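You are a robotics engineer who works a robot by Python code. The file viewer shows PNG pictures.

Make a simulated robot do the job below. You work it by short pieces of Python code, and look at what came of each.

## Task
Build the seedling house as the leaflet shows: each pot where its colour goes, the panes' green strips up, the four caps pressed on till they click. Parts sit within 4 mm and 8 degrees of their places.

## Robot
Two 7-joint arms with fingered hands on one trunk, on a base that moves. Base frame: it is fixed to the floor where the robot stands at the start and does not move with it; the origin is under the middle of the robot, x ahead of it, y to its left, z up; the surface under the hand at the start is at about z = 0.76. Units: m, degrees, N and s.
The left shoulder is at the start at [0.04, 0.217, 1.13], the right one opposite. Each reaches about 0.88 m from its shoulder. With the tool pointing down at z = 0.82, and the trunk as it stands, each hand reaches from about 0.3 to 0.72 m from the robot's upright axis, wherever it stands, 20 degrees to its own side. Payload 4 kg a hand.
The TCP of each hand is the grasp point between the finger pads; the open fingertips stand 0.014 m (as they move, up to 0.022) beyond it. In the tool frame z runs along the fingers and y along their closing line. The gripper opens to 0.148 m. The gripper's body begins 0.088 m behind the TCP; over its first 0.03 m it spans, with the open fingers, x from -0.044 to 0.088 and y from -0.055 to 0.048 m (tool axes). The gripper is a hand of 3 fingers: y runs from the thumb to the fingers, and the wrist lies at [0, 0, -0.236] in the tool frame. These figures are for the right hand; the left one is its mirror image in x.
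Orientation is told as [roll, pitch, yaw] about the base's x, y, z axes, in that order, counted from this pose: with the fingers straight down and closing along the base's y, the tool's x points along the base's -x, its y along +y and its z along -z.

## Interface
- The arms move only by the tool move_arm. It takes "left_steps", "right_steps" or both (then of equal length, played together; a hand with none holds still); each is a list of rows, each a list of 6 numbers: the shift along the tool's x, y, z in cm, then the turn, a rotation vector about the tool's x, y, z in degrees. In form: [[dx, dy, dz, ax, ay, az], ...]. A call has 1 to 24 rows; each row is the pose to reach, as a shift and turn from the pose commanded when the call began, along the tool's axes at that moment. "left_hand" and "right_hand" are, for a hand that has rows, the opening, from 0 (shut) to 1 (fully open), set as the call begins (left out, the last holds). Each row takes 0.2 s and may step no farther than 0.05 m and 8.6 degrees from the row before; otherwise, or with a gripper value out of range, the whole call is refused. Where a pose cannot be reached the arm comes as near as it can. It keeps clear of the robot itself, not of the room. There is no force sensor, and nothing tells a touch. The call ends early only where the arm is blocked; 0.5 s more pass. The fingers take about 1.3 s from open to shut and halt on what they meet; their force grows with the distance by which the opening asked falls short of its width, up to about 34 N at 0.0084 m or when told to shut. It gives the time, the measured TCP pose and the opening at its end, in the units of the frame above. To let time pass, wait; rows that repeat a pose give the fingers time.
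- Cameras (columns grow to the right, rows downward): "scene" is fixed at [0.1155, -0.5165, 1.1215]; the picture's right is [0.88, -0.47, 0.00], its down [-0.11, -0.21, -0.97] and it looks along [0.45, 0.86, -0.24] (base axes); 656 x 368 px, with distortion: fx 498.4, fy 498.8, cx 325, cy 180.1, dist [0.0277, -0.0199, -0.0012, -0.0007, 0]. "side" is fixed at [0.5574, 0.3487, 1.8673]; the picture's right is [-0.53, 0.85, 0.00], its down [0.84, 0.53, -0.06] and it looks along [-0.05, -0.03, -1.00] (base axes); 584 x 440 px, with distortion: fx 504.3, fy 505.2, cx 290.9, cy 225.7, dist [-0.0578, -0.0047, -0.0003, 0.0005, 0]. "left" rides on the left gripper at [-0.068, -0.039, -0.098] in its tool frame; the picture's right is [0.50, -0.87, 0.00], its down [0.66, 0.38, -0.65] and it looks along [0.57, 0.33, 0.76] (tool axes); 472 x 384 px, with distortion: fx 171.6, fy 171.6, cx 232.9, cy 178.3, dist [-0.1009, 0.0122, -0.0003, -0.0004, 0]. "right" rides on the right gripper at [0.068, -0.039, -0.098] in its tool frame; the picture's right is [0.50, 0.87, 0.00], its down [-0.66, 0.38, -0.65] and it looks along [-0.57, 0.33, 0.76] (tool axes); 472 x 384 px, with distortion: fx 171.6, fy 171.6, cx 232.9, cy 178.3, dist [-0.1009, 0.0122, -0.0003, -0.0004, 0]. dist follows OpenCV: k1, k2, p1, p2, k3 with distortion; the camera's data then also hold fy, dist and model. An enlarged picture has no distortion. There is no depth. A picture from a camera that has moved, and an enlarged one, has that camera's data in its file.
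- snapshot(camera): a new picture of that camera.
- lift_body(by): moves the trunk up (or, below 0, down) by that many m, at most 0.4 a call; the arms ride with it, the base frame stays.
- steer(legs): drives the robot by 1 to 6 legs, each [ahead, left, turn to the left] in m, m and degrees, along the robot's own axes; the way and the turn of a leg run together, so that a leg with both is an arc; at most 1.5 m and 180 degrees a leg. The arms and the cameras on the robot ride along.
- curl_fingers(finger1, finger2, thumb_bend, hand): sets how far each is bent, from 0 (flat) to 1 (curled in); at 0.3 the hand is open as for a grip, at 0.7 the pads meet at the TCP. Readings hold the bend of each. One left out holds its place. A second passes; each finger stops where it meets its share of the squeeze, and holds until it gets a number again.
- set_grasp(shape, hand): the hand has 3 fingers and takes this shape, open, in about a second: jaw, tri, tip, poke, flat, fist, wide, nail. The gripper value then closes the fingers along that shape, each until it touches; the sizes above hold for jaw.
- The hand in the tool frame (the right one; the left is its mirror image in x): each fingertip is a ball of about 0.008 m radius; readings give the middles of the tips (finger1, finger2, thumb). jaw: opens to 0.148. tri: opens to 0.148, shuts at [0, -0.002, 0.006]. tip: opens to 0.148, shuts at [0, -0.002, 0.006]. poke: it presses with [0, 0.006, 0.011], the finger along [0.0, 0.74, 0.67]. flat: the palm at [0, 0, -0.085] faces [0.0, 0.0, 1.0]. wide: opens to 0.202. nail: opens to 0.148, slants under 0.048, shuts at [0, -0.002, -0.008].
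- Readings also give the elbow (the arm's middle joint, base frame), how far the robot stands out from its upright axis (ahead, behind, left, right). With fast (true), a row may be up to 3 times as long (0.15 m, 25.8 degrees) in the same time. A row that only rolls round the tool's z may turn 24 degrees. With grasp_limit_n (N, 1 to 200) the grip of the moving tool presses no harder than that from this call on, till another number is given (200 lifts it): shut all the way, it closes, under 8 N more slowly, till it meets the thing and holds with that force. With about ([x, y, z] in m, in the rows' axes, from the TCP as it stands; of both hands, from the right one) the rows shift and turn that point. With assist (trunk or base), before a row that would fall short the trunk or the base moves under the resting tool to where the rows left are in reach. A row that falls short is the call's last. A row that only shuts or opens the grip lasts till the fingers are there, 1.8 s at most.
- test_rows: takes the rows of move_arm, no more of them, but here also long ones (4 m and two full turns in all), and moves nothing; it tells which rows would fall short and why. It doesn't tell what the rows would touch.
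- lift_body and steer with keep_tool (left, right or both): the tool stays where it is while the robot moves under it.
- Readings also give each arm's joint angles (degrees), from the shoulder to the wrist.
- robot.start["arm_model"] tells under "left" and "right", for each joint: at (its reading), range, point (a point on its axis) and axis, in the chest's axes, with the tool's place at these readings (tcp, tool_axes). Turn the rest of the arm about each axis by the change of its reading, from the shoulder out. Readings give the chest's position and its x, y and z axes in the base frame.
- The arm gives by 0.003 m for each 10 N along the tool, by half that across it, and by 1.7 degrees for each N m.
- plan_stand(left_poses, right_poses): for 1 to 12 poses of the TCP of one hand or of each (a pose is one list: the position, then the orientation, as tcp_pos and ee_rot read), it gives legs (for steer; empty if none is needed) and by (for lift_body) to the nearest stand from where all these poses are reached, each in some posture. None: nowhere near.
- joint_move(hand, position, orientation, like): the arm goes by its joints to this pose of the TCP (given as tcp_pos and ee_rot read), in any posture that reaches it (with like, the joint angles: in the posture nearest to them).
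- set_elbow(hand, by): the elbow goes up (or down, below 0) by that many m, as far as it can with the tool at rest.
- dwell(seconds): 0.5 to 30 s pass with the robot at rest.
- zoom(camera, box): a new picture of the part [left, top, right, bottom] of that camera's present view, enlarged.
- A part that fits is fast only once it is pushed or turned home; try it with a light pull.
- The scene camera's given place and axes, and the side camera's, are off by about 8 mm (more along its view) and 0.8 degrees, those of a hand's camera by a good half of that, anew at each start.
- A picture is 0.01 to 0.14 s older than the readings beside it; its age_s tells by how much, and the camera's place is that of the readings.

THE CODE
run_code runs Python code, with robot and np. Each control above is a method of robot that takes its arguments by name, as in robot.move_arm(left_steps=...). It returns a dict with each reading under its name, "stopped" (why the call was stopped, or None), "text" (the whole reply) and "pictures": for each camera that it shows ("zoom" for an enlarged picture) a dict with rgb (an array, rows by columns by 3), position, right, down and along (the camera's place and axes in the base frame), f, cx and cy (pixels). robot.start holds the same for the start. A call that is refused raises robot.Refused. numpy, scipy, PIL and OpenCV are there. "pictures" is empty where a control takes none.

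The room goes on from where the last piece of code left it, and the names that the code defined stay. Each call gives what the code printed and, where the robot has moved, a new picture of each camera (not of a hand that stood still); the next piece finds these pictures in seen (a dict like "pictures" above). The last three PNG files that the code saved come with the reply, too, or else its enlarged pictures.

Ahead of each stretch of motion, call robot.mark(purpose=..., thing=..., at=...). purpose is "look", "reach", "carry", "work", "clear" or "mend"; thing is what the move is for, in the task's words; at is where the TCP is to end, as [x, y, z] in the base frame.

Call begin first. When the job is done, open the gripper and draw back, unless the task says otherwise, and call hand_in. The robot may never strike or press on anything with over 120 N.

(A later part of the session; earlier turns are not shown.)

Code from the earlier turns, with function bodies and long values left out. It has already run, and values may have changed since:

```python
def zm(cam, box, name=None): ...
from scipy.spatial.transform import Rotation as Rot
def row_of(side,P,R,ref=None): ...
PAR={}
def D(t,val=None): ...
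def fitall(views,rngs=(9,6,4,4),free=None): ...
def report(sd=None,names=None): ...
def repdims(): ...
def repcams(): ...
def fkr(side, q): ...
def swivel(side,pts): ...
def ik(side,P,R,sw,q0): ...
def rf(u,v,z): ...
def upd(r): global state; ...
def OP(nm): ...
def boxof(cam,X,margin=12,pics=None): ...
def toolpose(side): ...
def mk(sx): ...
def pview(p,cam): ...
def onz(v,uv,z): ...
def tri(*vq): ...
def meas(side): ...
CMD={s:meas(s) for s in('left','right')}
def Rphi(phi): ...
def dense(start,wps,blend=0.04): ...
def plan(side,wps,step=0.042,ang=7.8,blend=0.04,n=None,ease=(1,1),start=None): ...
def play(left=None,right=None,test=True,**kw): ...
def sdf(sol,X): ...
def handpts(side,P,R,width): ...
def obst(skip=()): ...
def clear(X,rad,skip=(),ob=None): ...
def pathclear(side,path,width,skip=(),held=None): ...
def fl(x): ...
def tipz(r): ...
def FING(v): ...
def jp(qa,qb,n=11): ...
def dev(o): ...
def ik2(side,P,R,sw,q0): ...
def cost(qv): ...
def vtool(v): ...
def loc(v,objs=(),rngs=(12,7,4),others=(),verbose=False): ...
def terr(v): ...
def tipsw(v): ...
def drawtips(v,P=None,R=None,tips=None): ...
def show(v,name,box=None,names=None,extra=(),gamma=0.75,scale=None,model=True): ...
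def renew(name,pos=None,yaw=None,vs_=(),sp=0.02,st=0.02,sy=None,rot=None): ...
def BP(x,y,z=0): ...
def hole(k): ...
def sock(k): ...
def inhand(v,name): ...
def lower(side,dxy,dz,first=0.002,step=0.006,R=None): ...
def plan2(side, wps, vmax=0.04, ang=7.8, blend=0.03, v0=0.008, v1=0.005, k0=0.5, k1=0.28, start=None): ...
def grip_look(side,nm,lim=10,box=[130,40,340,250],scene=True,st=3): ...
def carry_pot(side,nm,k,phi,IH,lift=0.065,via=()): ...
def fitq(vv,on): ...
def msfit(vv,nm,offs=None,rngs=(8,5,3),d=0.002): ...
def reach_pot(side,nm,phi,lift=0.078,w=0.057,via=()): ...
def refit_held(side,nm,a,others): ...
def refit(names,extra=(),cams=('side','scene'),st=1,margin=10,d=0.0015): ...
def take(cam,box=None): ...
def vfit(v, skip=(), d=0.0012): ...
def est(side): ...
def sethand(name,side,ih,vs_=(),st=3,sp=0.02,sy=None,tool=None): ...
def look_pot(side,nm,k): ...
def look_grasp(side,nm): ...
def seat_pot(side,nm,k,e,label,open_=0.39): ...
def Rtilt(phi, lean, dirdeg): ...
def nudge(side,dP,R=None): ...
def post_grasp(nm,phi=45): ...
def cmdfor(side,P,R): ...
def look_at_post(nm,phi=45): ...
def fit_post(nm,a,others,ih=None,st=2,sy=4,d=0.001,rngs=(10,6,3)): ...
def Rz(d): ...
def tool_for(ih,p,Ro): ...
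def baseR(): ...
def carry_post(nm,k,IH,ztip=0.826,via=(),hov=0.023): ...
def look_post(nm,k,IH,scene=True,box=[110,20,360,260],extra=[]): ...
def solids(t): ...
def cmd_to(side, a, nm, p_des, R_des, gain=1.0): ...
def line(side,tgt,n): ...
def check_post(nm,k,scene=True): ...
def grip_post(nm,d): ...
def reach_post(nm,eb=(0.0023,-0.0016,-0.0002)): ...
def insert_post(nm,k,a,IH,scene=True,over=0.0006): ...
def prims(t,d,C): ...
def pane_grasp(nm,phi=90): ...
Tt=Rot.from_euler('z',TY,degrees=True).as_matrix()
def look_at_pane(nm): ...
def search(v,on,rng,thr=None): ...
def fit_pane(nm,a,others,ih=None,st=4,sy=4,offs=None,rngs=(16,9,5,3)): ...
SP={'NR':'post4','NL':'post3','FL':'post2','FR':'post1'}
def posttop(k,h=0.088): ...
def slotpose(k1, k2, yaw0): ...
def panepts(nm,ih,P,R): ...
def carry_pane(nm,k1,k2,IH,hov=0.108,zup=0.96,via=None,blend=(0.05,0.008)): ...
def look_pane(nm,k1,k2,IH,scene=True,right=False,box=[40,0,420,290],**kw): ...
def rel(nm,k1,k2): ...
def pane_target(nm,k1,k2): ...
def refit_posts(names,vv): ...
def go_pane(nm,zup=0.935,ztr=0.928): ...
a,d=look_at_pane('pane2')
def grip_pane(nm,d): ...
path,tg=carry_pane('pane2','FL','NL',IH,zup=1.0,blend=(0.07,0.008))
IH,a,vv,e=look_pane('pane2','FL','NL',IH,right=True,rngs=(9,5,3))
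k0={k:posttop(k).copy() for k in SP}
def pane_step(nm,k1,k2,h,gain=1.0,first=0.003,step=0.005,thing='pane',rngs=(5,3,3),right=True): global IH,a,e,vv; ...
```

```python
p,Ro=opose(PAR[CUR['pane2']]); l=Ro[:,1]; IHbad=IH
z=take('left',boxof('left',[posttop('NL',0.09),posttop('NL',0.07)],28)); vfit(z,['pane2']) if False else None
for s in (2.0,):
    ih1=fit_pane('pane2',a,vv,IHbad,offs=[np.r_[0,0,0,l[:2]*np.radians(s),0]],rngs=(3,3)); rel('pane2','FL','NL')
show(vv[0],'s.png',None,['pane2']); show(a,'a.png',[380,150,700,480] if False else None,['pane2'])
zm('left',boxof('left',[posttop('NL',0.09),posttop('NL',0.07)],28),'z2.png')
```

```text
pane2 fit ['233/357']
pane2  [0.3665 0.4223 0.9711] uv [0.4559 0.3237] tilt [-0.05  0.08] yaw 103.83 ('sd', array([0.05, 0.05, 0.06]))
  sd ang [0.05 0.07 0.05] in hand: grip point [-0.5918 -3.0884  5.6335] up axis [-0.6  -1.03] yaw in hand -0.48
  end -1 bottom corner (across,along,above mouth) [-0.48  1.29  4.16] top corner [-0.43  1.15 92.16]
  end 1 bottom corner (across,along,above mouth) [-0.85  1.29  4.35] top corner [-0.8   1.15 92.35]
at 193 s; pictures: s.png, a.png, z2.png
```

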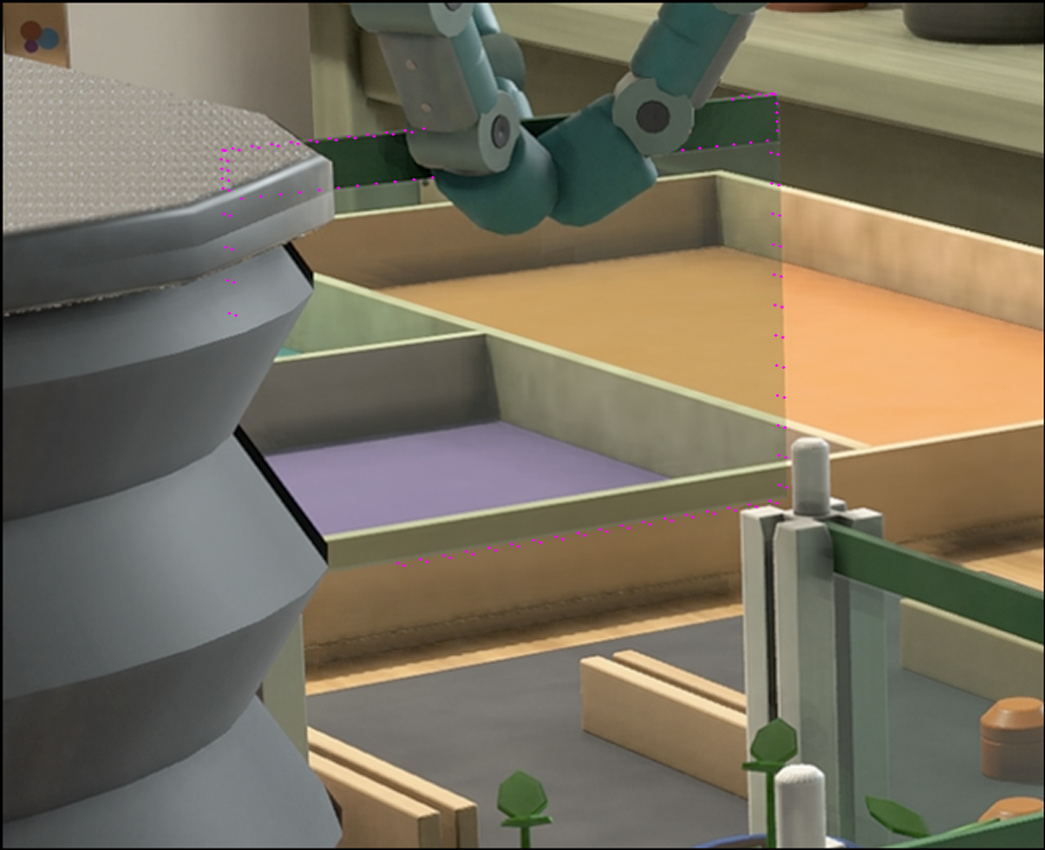

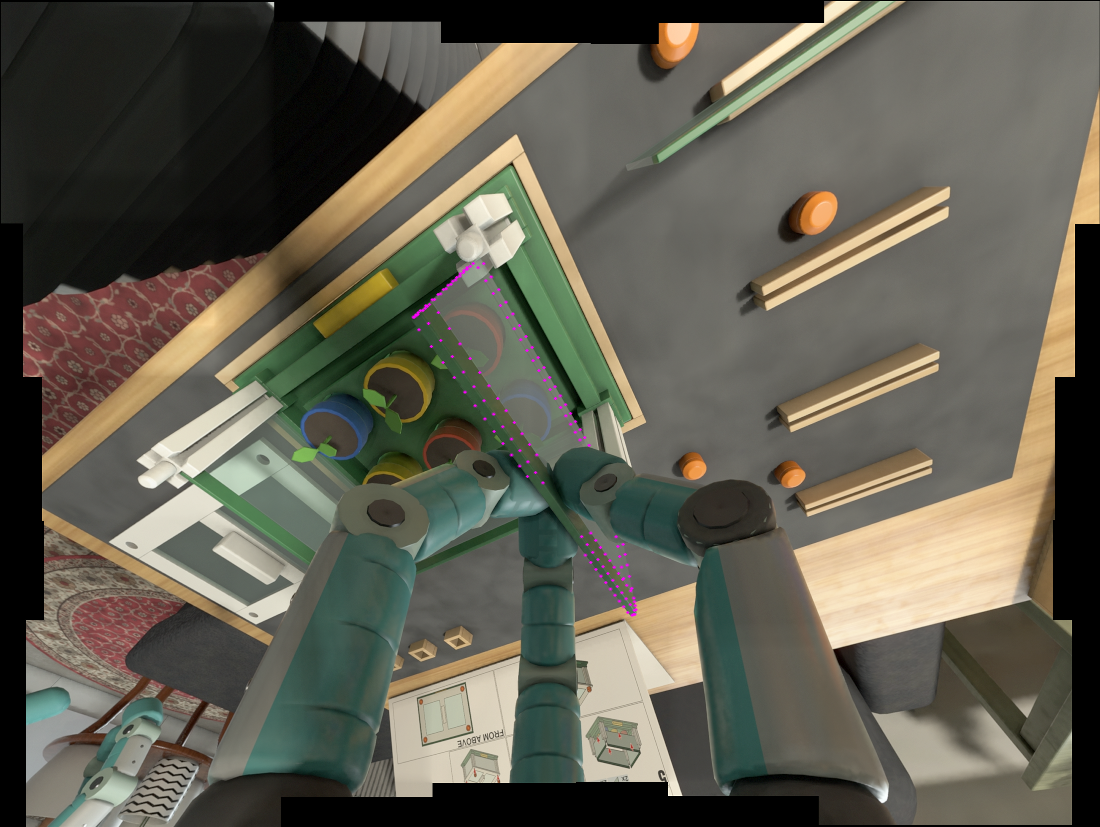

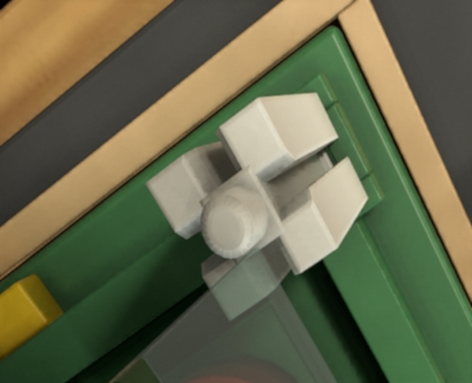

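```python
IH=ih1
def pane_step(nm,k1,k2,h,gain=1.0,first=0.003,step=0.005,thing='pane',rngs=(3,3),right=True):
    global IH,a,vv,e
    c,Rs=pane_target(nm,k1,k2); Pt,Rt=cmd_to('left',a,nm,c+Z*(0.088+h),Rs)
    P0,R0_=CMD['left']; print((Pt-P0)*1000,Rot.from_matrix(Rt@R0_.T).as_rotvec(degrees=True))
    path=lower('left',(Pt-P0)*gain,P0[2]-Pt[2],first=first,step=step,R=Rt)
    robot.mark(purpose='carry',thing=thing,at=fl(path[-1][0]-Z*(0.088+h)))
    play(left=path)
    IH,a,vv,e=look_pane(nm,k1,k2,IH,right=right,rngs=rngs,offs=[np.zeros(6)])
    nms=[nm,SP[k1],SP[k2]]; show(vv[0],'s.png',None,nms); show(a,'a.png',None,nms)
pane_step('pane2','FL','NL',-0.010,gain=0.75,first=0.0012,step=0.0036,thing='short pane, left side')
zm('left',boxof('left',[posttop('NL',0.09),posttop('NL',0.07)],28),'z2.png')
```

```text
[  0.9752   0.8702 -14.2567] [ 0.051  -0.0767 -0.1726]
left rows 5 t 194.5 at [0.3703 0.4214 0.9488] err mm [-0.3 -0.3 -0.4] deg [-0.19  0.02  0.12] width 0.0106 q [127.7, 26.3, -126.9, 126.1, 129.7, -70.2, 12.6]
view fit ['168/224', '167/219', '166/218', '108/206', '79/205'] sd [0.29 0.66 0.8 ]
view fit ['843/1151', '830/1151', '796/1156', '381/1122', '308/1151'] sd [0.05 0.08 0.04]
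tool - cmd: mm [-1.28 -0.95  0.36] deg [-0.09  0.01  0.07]
pane2 fit ['221/340']
pane2  [0.3679 0.4238 0.9562] uv [0.4577 0.3248] tilt [-0.13  0.16] yaw 103.71 ('sd', array([0.06, 0.05, 0.06]))
  sd ang [0.05 0.07 0.05] in hand: grip point [-0.5615 -3.1804  5.4476] up axis [-0.47 -1.13] yaw in hand -0.60
  end -1 bottom corner (across,along,above mouth) [  0.44  -0.32 -10.9 ] top corner [ 0.58 -0.61 77.1 ]
  end 1 bottom corner (across,along,above mouth) [  0.33  -0.32 -10.49] top corner [ 0.47 -0.61 77.51]
at 194 s; pictures: scene, left, side, s.png, a.png, z2.png
```

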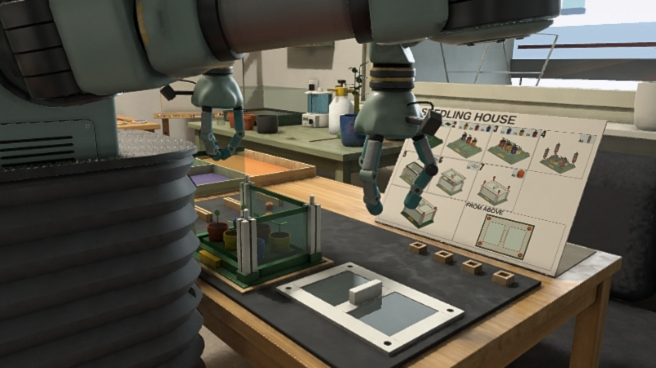

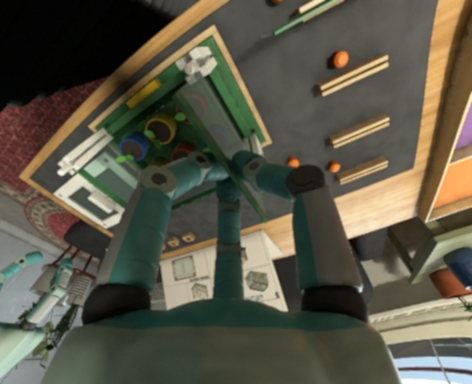

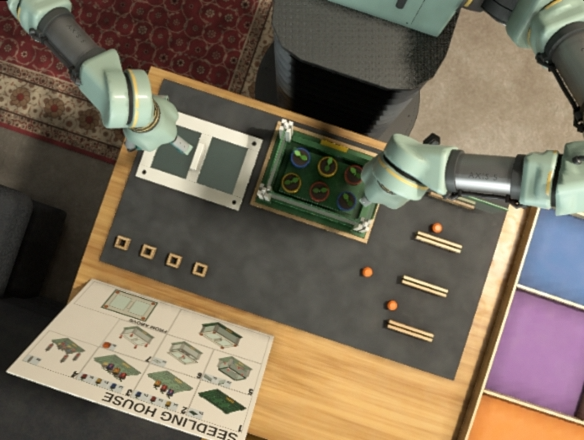

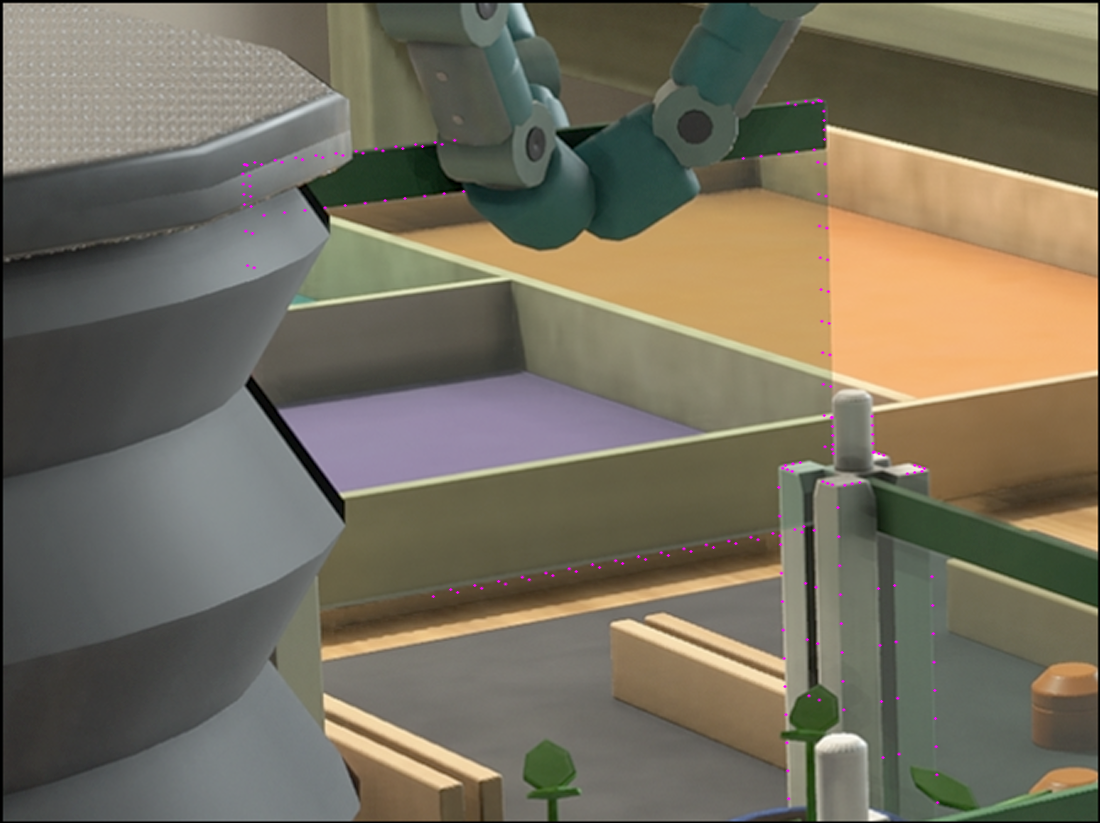

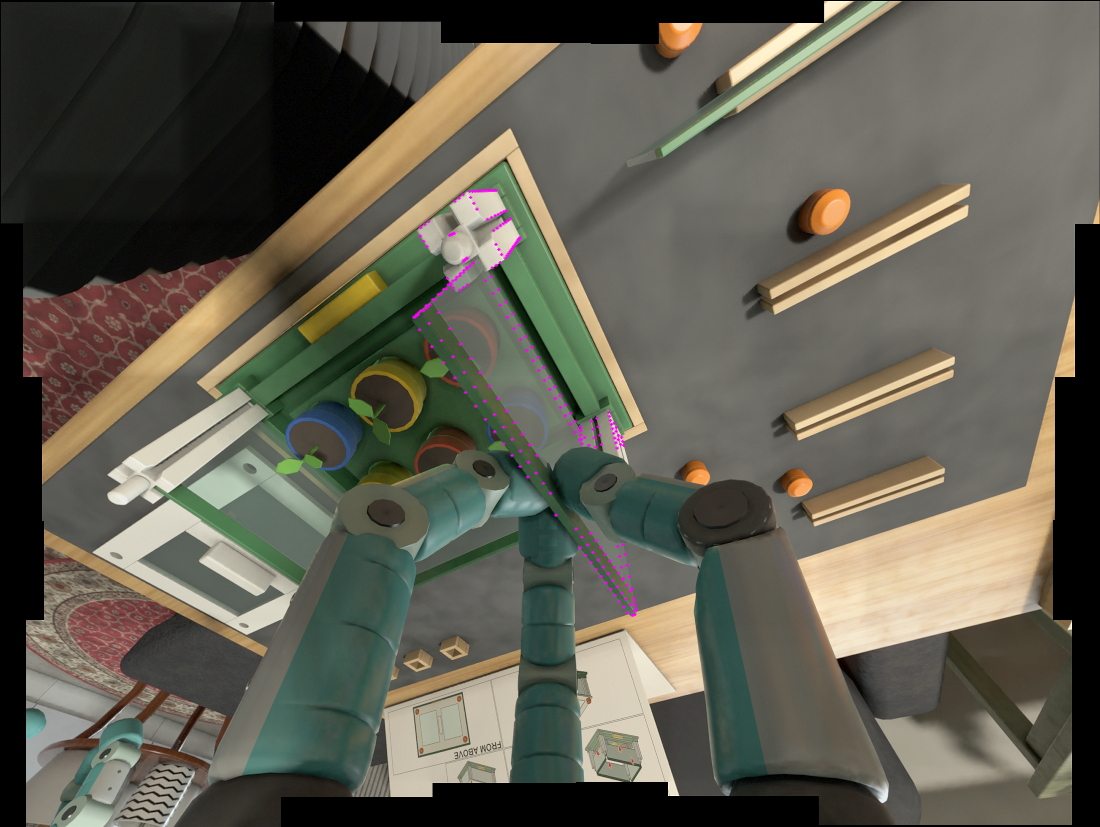

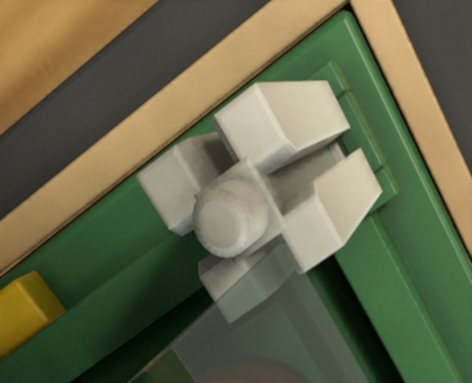

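```python
def pane_down(nm,k1,k2,thing,right=True):
    global IH,a,vv,e
    c,Rs=pane_target(nm,k1,k2); Pt,Rt=cmd_to('left',a,nm,c-Z*0.0007,Rs)
    P0,R0_=CMD['left']; print((Pt-P0)*1000,Rot.from_matrix(Rt@R0_.T).as_rotvec(degrees=True))
    Pe=Pt.copy(); Pe[:2]=P0[:2]+0.7*(Pt-P0)[:2]
    path=plan2('left',[(np.r_[Pe[:2],P0[2]-0.012],Rt),(Pe,Rt)],blend=0.002,vmax=0.016,v0=0.005,k0=0.5,v1=0.0025,k1=0.4)
    print(len(path),pathclear('left',path,0.004,[nm]))
    robot.mark(purpose='carry',thing=thing,at=fl(Pe))
    play(left=path)
    IH,a,vv,e=look_pane(nm,k1,k2,IH,right=right,rngs=(4,3,3),offs=[np.zeros(6)])
    nms=[nm,SP[k1],SP[k2]]; show(vv[0],'s.png',None,nms); show(a,'a.png',None,nms)
pane_down('pane2','FL','NL','short pane, left side')
path=go_pane('pane1')
print(robot.test_rows(left_steps=[row_of('left',P,R) for P,R in path])['text'])
```

```text
[ -0.4545  -0.6428 -78.0039] [ 0.1333 -0.162  -0.0507]
9 (0.0162, 'blue1')
left rows 9 t 196.5 at [0.3712 0.4201 0.8716] err mm [ 0.9 -1.2  0.4] deg [-0.31  0.13  0.08] width 0.0106 q [115.0, 26.0, -127.6, 126.7, 113.6, -68.2, 20.8]
view fit ['447/618', '381/589', '378/593', '266/584', '250/553'] sd [0.2  0.16 0.38]
view fit ['652/868', '361/864', '278/861', '270/870', '262/872'] sd [0.05 0.06 0.03]
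tool - cmd: mm [-0.55 -1.44  0.22] deg [-0.29  0.13  0.1 ]
pane2 fit ['74/89']
pane2  [0.3683 0.4228 0.878 ] uv [0.4579 0.3238] tilt [ 0.16 -0.  ] yaw 103.66 ('sd', array([4.86, 1.18, 0.12]))
  sd ang [0.56 0.21 0.09] in hand: grip point [-0.5185 -3.1925  5.4999] up axis [-0.68 -0.81] yaw in hand -0.62
  end -1 bottom corner (across,along,above mouth) [ -0.29  -0.85 -88.86] top corner [-0.53 -0.79 -0.86]
  end 1 bottom corner (across,along,above mouth) [ -0.3   -0.85 -88.95] top corner [-0.53 -0.79 -0.95]
20 [(0.0024, 'pane2'), (0.0024, 'pane2'), (0.0024, 'pane2'), (0.0143, 'pane2'), (0.0358, 'pane2'), (0.0379, 'post3'), (0.0394, 'post3'), (0.043, 'pane2'), (0.0493, 'pane2'), (0.0579, 'pane2'), (0.0604, 'pane1'), (0.0598, 'pane1'), (0.0594, 'pane1'), (0.0585, 'pane1'), (0.0578, 'pane1'), (0.0567, 'pane1'), (0.0503, 'pane1'), (0.032, 'pane1'), (0.0193, 'pane1'), (0.0116, 'pane1')]
every row is in reach
left fingertips at the last pose, as now bent (base frame): [[0.264, 0.584, 0.874], [0.267, 0.574, 0.874], [0.278, 0.582, 0.873]]
at 197 s; pictures: scene, left, side, s.png, a.png
```

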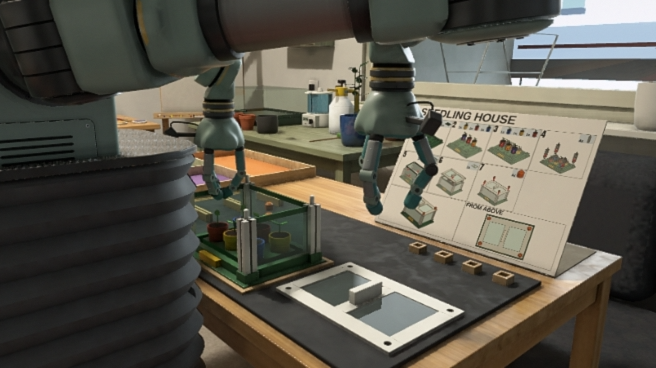

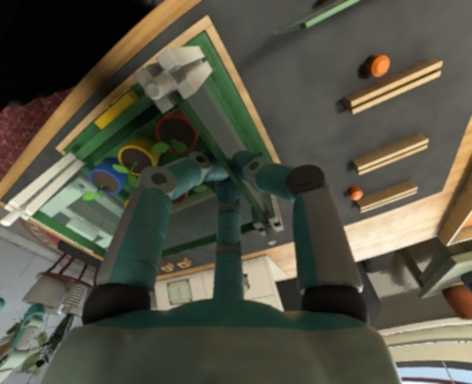

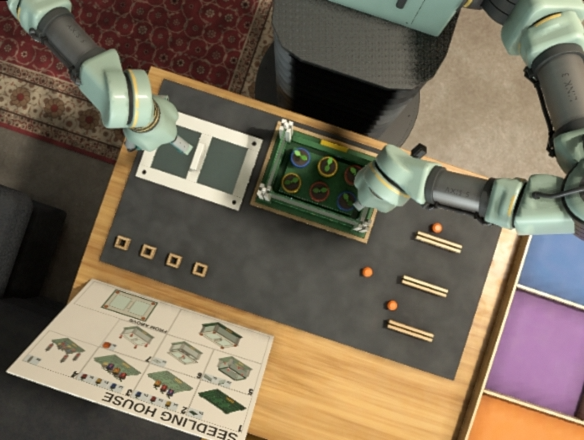

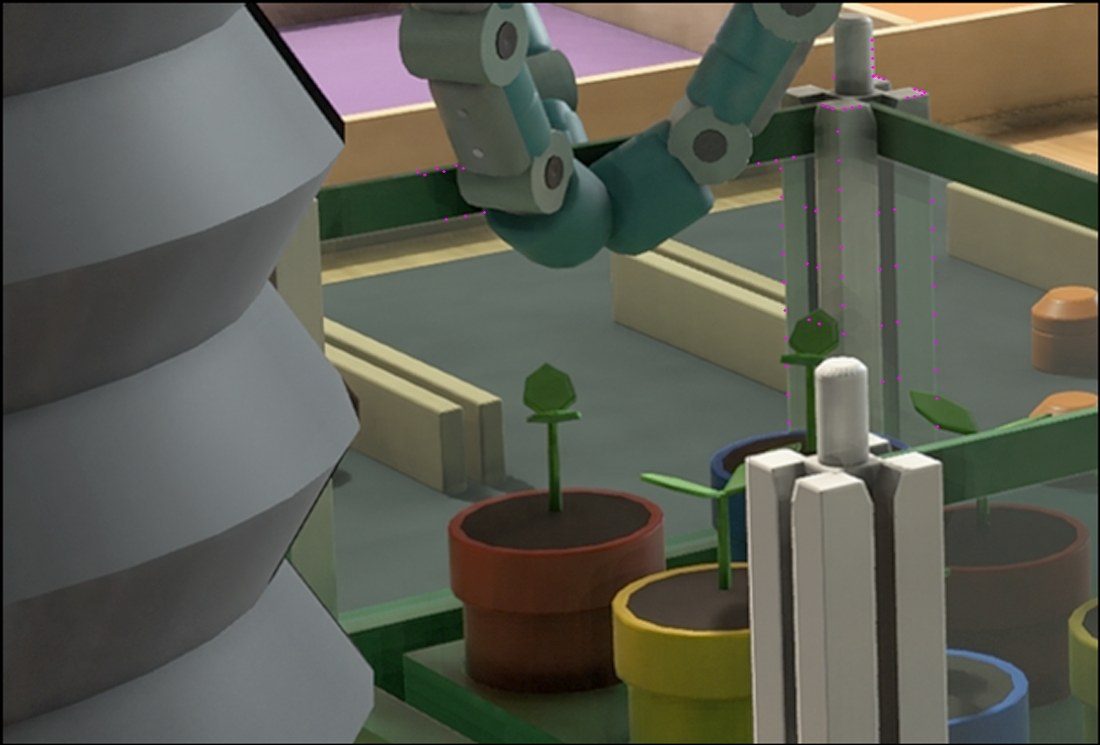

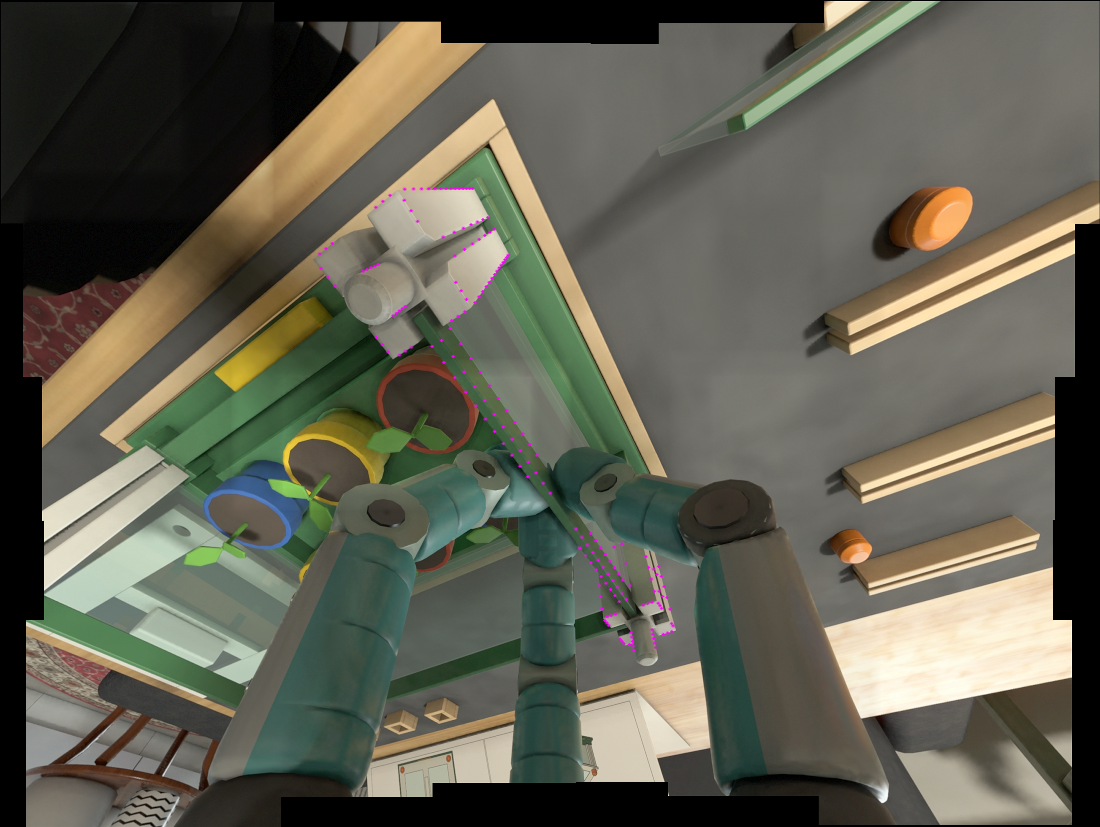

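```python
robot.mark(purpose='clear',thing='short pane, left side',at=fl(path[3][0]))
robot.mark(purpose='reach',thing='second long pane',at=fl(path[-1][0]))
play(left=path,left_hand=0.25)
a,d=look_at_pane('pane1')
show(a,'a.png',None,['pane1','cap1','cap2','cap3','cap4'])
```

```text
left rows 20 t 202.0 at [0.2683 0.5805 0.8778] err mm [-0.9  0.9  0.9] deg [-0.22 -0.13  0.02] width 0.0374 q [110.8, 69.1, -119.1, 140.3, 115.2, -94.4, -81.9]
view fit ['554/741', '551/741', '550/742', '292/746', '253/740'] sd [0.07 0.08 0.06]
tool - cmd: mm [-1.52  1.3   0.7 ] deg [-0.13 -0.2  -0.01]
to grasp (u,v,z) mm [  1.5079  -1.0894 -29.5048] rot [ 0.01  0.14 -0.09] fit (np.float64(145.47400482561642), 177) reading err [ 0.6601 -0.4101  0.1516]
at 202 s; pictures: scene, left, side, a.png
```

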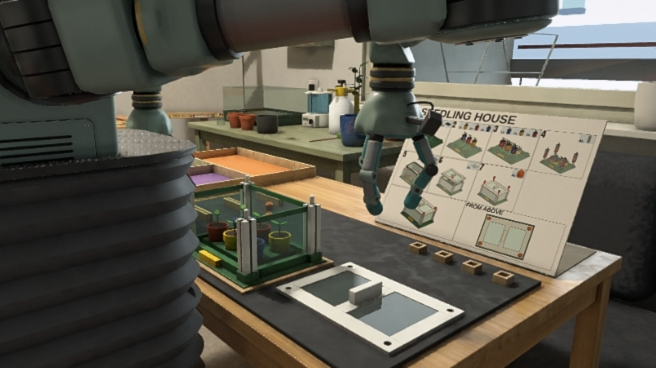

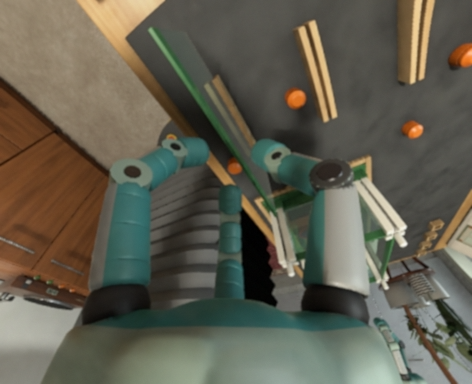

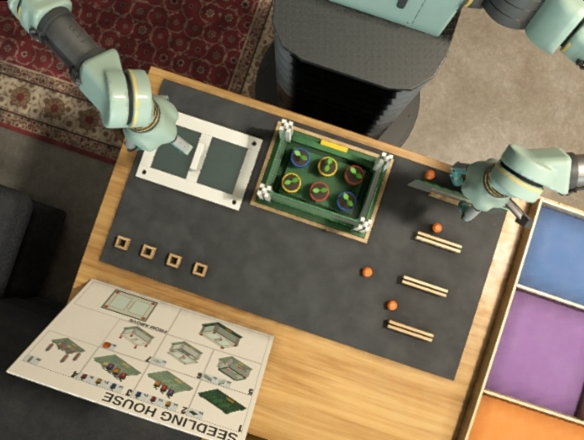

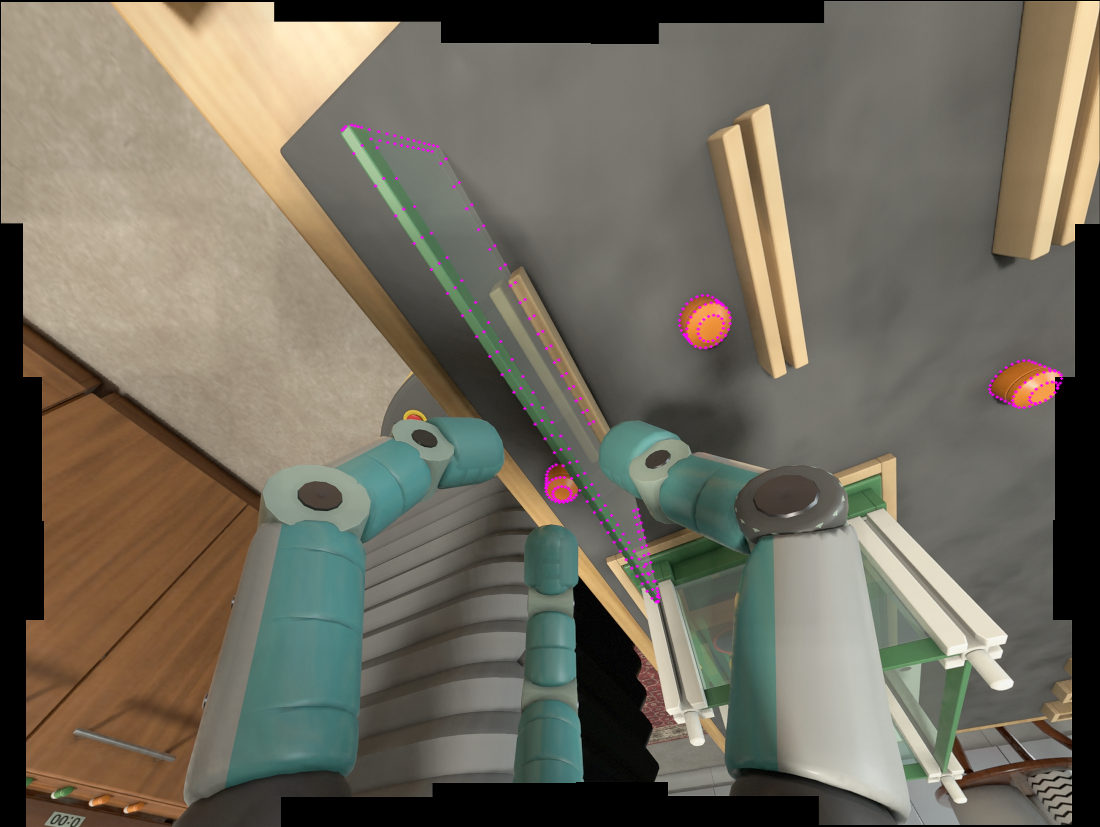

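```python
d2=d.copy(); d2[:2]+= (Tt@np.array([0.001,0,0]))[:2]
IH,a=grip_pane('pane1',d2)
show(a,'a.png',None,['pane1','cap1','cap2'])
path,tg=carry_pane('pane1','NR','NL',IH,zup=1.0,blend=(0.035,0.008))
print([ (Tt.T@p[0]).round(3) for p in path])
print(robot.test_rows(left_steps=[row_of('left',P,R) for P,R in path])['text'])
```

```text
left rows 4 t 203.3 at [0.2707 0.5789 0.8486] err mm [ 0.7 -0.4  0. ] deg [-0.26 -0.15  0.07] width 0.0374 q [105.2, 68.5, -119.7, 139.4, 108.1, -91.0, -82.3]
left rows 1 t 204.5 at [0.2705 0.5787 0.8486] err mm [ 0.5 -0.6  0. ] deg [-0.27 -0.22  0.07] width 0.0101 q [105.2, 68.5, -119.7, 139.5, 108.1, -91.0, -82.2]
view fit ['417/573', '412/572', '272/578', '260/583', '158/607'] sd [0.1  0.09 0.07]
tool - cmd: mm [-1.38  1.   -0.16] deg [-0.16 -0.28  0.04]
pane1 fit ['134/162', '100/160', '92/162', '72/155', '65/158', '60/161', '58/159']
pane1  [0.2727 0.5807 0.8545] uv [0.4023 0.4998] tilt [-0.02  0.56] yaw 13.61 ('sd', array([0.16, 0.2 , 0.28]))
  sd ang [0.16 0.11 0.07] in hand: grip point [ 0.5568 -3.9413  5.9146] up axis [ 0.2  -0.75] yaw in hand -0.22
rows 16 pane clear (0.0038, 'post4') [0.0228, 0.0239, 0.0367, 0.0628, 0.0632, 0.0543, 0.0247, 0.0206, 0.0196, 0.0187, 0.018, 0.0175, 0.0171, 0.0168, 0.0105, 0.0038]
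[array([0.399, 0.499, 0.857]), array([0.399, 0.499, 0.871]), array([0.399, 0.499, 0.893]), array([0.399, 0.499, 0.928]), array([0.399, 0.499, 0.968]), array([0.398, 0.478, 0.998]), array([0.396, 0.438, 0.999]), array([0.394, 0.398, 0.998]), array([0.392, 0.358, 0.997]), array([0.39 , 0.318, 0.996]), array([0.388, 0.283, 0.995]), array([0.387, 0.257, 0.994]), array([0.386, 0.239, 0.994]), array([0.385, 0.226, 0.994]), array([0.385, 0.22 , 0.988]), array([0.385, 0.22 , 0.982])]
every row is in reach
left fingertips at the last pose, as now bent (base frame): [[0.318, 0.309, 0.979], [0.321, 0.299, 0.979], [0.332, 0.307, 0.978]]
at 205 s; pictures: scene, left, side, a.png
```

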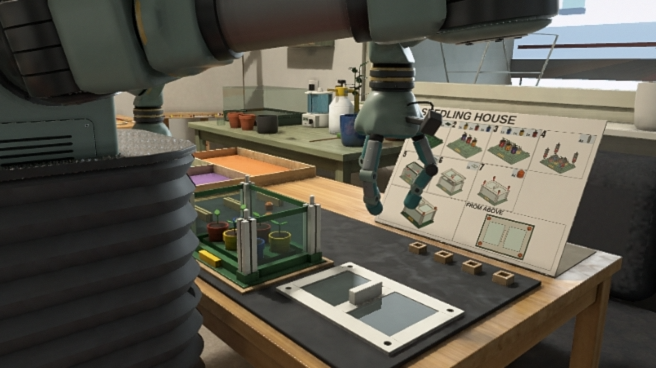

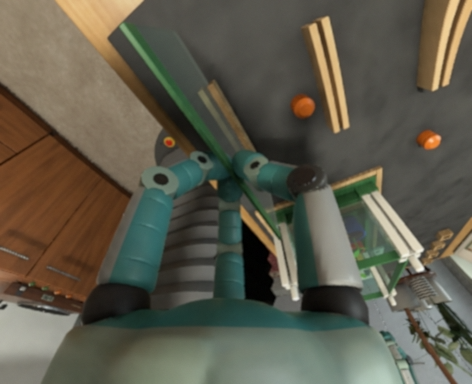

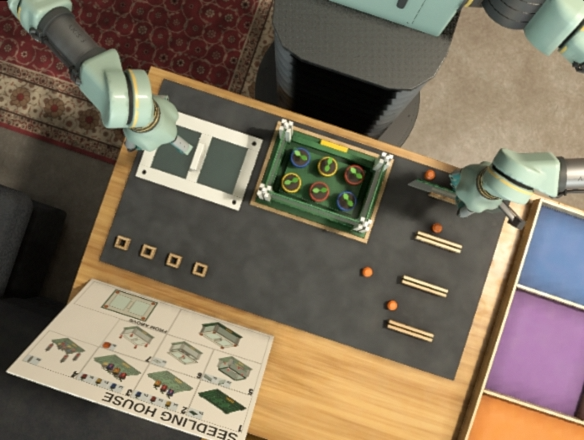

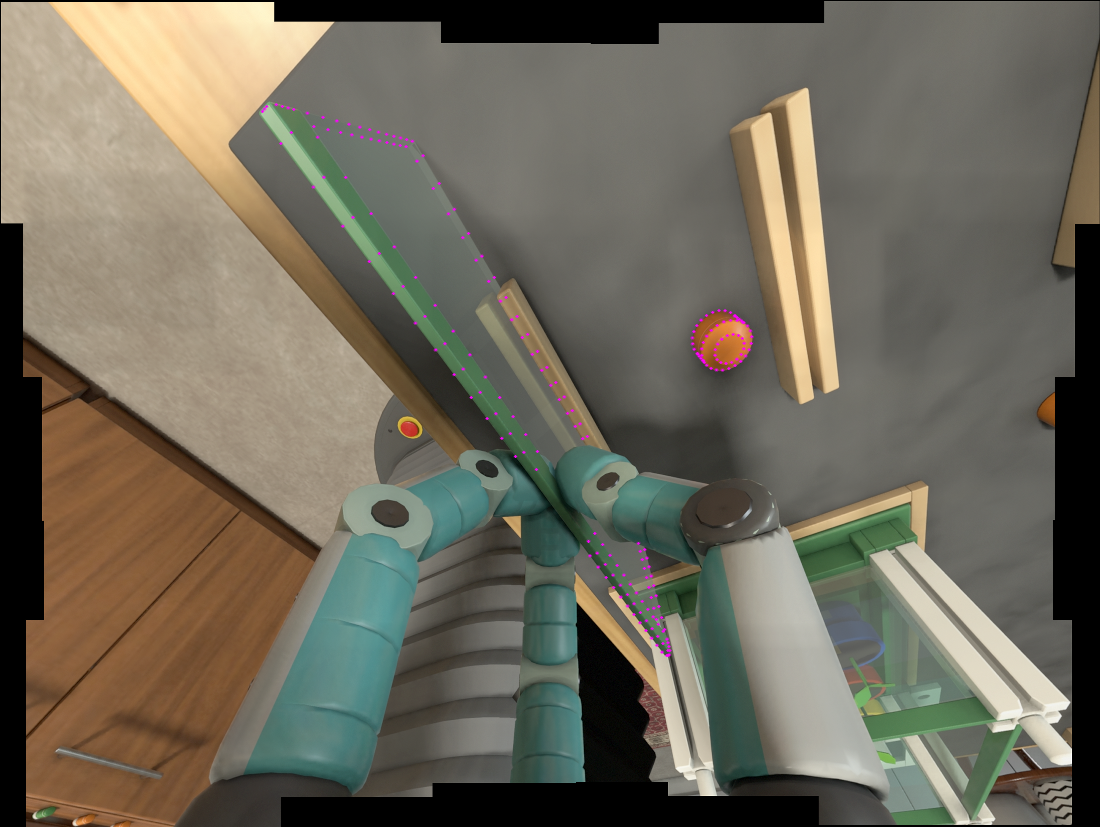

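```python
robot.mark(purpose='carry',thing='long pane, near side',at=fl(tg))
play(left=path)
IH0=IH
IH,a,vv,e=look_pane('pane1','NR','NL',IH,right=True,rngs=(7,4,3))
k0={k:posttop(k).copy() for k in SP}
refit_posts(['post3','post4'],[a]+vv)
for k in SP: print(k,'top moved',Tt.T@(posttop(k)-k0[k])*1000,'vs socket',Tt.T@(posttop(k)-sock(k))*1000)
rel('pane1','NR','NL')
show(vv[0],'s.png',None,['pane1','post4','post3'])
show(vv[1],'r.png',None,['pane1','post4','post3'])
show(a,'a.png',None,['pane1','post4','post3'])
```

```text
left rows 16 t 208.9 at [0.3233 0.3038 0.9816] err mm [ 1.3 -0.5  0. ] deg [ 0.05  0.14 -0.26] width 0.0097 q [123.3, 13.9, -105.9, 130.8, 133.2, -77.6, -50.3]
view fit ['147/191', '77/176', '75/172', '57/172', '44/175'] sd [0.5  0.25 0.59]
view fit ['809/1029', '809/1028', '809/1028', '807/1028', '270/1036'] sd [0.1  0.1  0.07]
tool - cmd: mm [-0.9   0.32  0.08] deg [ 0.07  0.03 -0.26]
pane1 fit ['198/287', '197/289', '169/286', '157/284', '129/286', '129/285', '122/283']
pane1  [0.3252 0.3054 0.9878] uv [0.3882 0.2199] tilt [0.22 0.13] yaw 13.74 ('sd', array([0.05, 0.08, 0.07]))
  sd ang [0.06 0.06 0.03] in hand: grip point [ 0.1461 -4.0019  5.9023] up axis [ 0.24 -0.78] yaw in hand -0.08
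  end -1 bottom corner (across,along,above mouth) [-1.21  0.73 20.46] top corner [ -1.1    0.36 108.46]
  end 1 bottom corner (across,along,above mouth) [-1.14  0.73 21.31] top corner [ -1.03   0.36 109.31]
post3 fit ['52/58']
post3  [0.3014 0.4072 0.7905] uv [0.3891 0.3244] tilt [-0.04 -0.12] yaw 13.26 ('sd', array([0.37, 0.68, 0.72]))
post4 fit ['67/77']
post4  [0.3514 0.2037 0.7914] uv [0.3896 0.1149] tilt [ 0.37 -0.18] yaw 14.77 ('sd', array([0.17, 0.53, 0.22]))
NR top moved [-0.2283 -0.309   0.0214] vs socket [ 0.1432 -0.0726 88.4787]
NL top moved [-0.1713  0.2038 -0.2329] vs socket [-0.1108 -0.3366 87.6241]
FL top moved [0. 0. 0.] vs socket [-0.2282 -0.59   88.5154]
FR top moved [0. 0. 0.] vs socket [-0.1584  0.1013 88.5243]
  end -1 bottom corner (across,along,above mouth) [-0.98  0.79 20.46] top corner [ -0.87   0.41 108.46]
  end 1 bottom corner (across,along,above mouth) [-0.97  0.78 21.31] top corner [ -0.86   0.41 109.31]
at 209 s; pictures: scene, left, side, s.png, r.png, a.png
```

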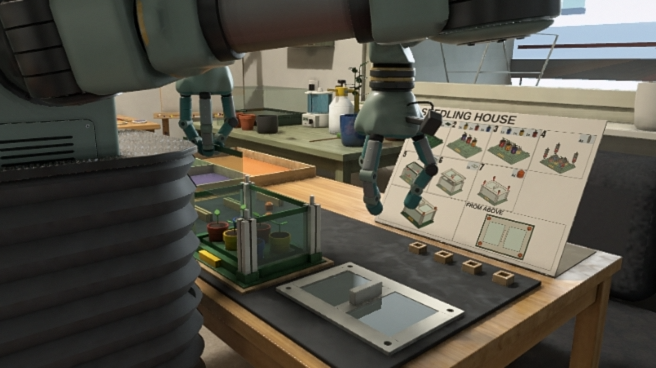

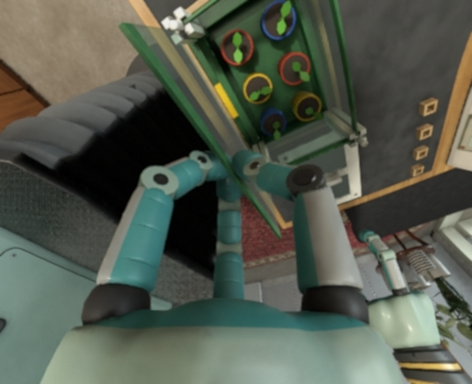

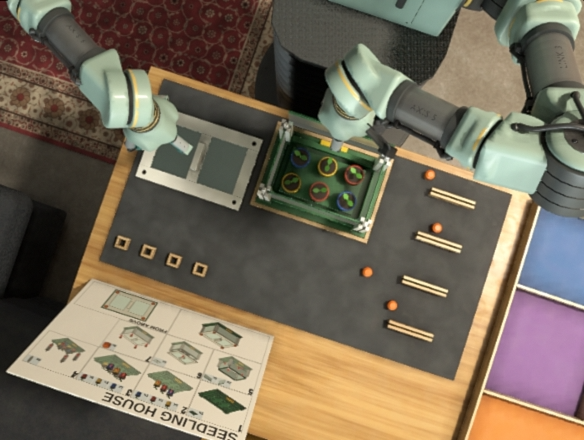

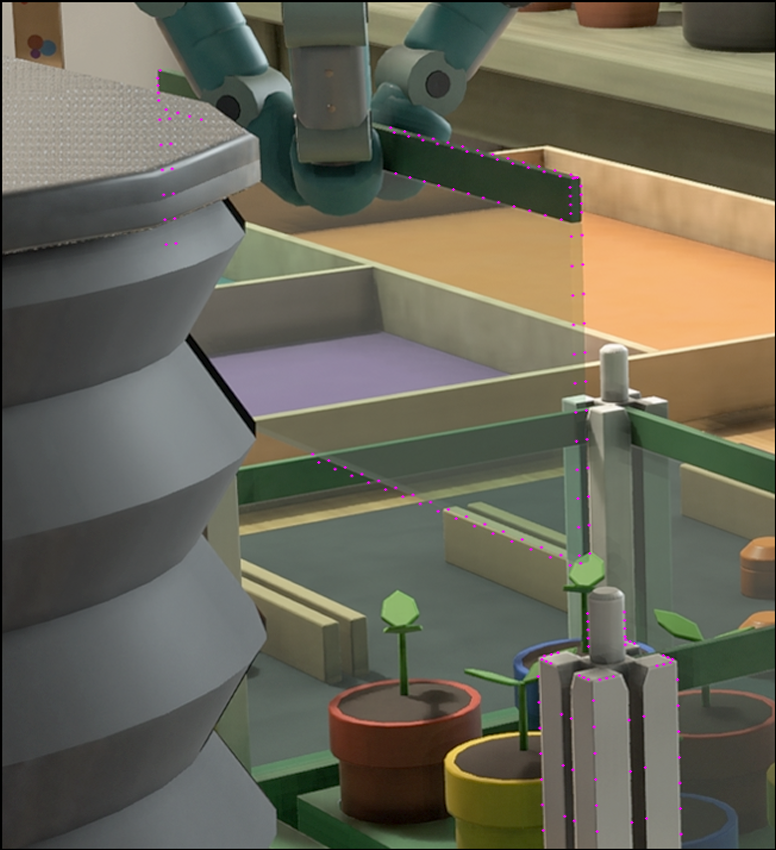

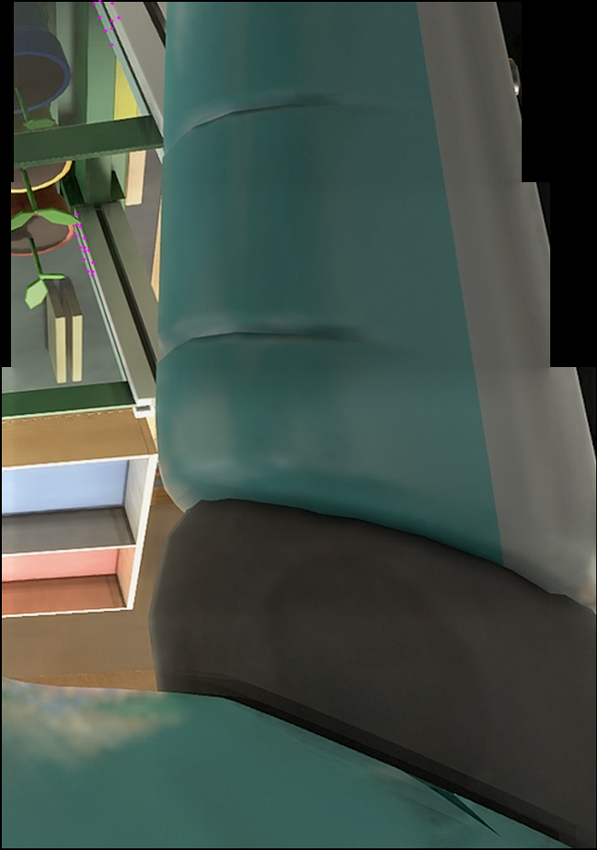

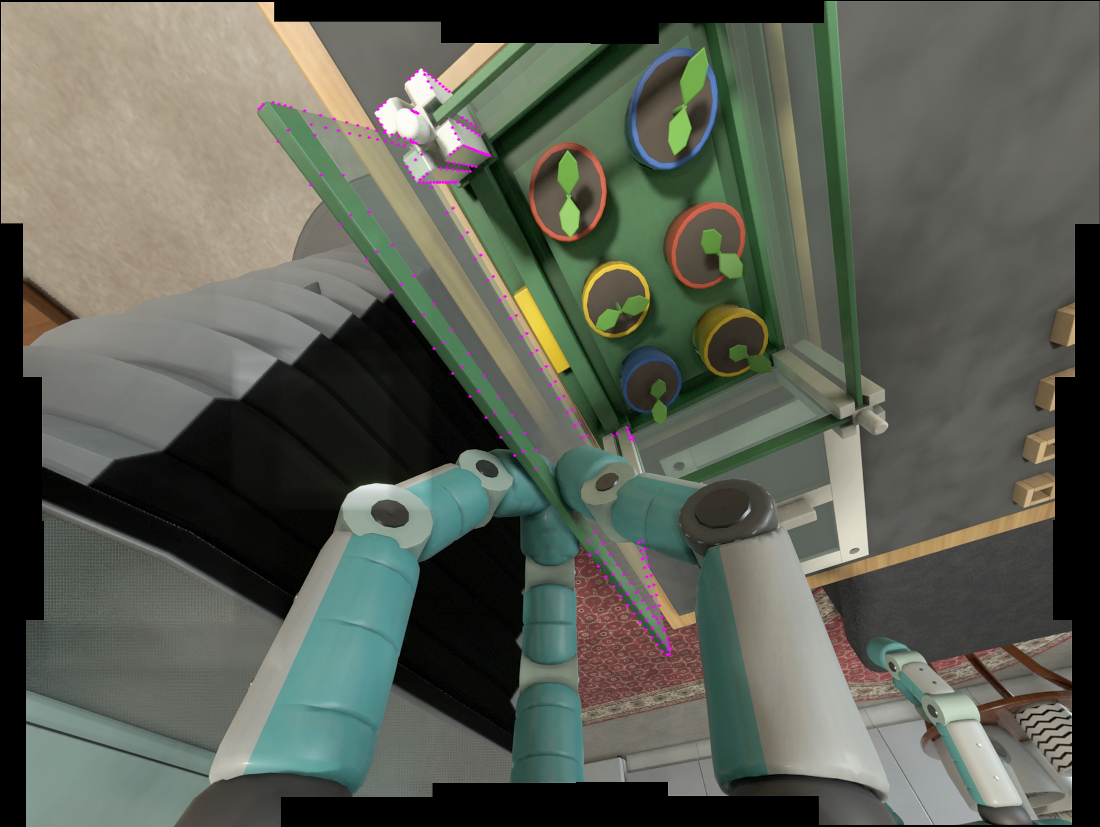

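```python
P0,R0_=CMD['left']
print(robot.test_rows(left_steps=[row_of('left',P0-Z*k*0.028,R0_) for k in range(1,5)])['text'])
pane_step('pane1','NR','NL',0.004,gain=0.9,thing='long pane, near side',right=False)
```

```text
every row is in reach
left fingertips at the last pose, as now bent (base frame): [[0.318, 0.309, 0.867], [0.321, 0.299, 0.867], [0.332, 0.307, 0.866]]
[  0.9526  -0.2151 -16.8884] [-0.2217 -0.1255  0.0036]
left rows 4 t 210.1 at [0.3233 0.3046 0.9649] err mm [0.4 0.5 0.2] deg [-0.08 -0.06 -0.22] width 0.0097 q [121.1, 13.5, -107.1, 132.0, 128.8, -76.4, -48.4]
view fit ['799/1006', '798/1005', '798/1005', '737/1005', '334/1005'] sd [0.09 0.09 0.06]
tool - cmd: mm [-1.06  0.93 -0.26] deg [ 0.   -0.23 -0.23]
pane1 fit ['206/274']
pane1  [0.3259 0.3058 0.9707] uv [0.389  0.2201] tilt [-0.05 -0.01] yaw 13.76 ('sd', array([0.06, 0.1 , 0.09]))
  sd ang [0.07 0.06 0.03] in hand: grip point [ 0.1858 -4.0255  5.8117] up axis [ 0.32 -1.02] yaw in hand -0.10
  end -1 bottom corner (across,along,above mouth) [-0.04  0.55  3.87] top corner [-0.04  0.63 91.87]
  end 1 bottom corner (across,along,above mouth) [-0.08  0.55  3.69] top corner [-0.07  0.63 91.69]
at 210 s; pictures: scene, left, side, s.png, a.png
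```

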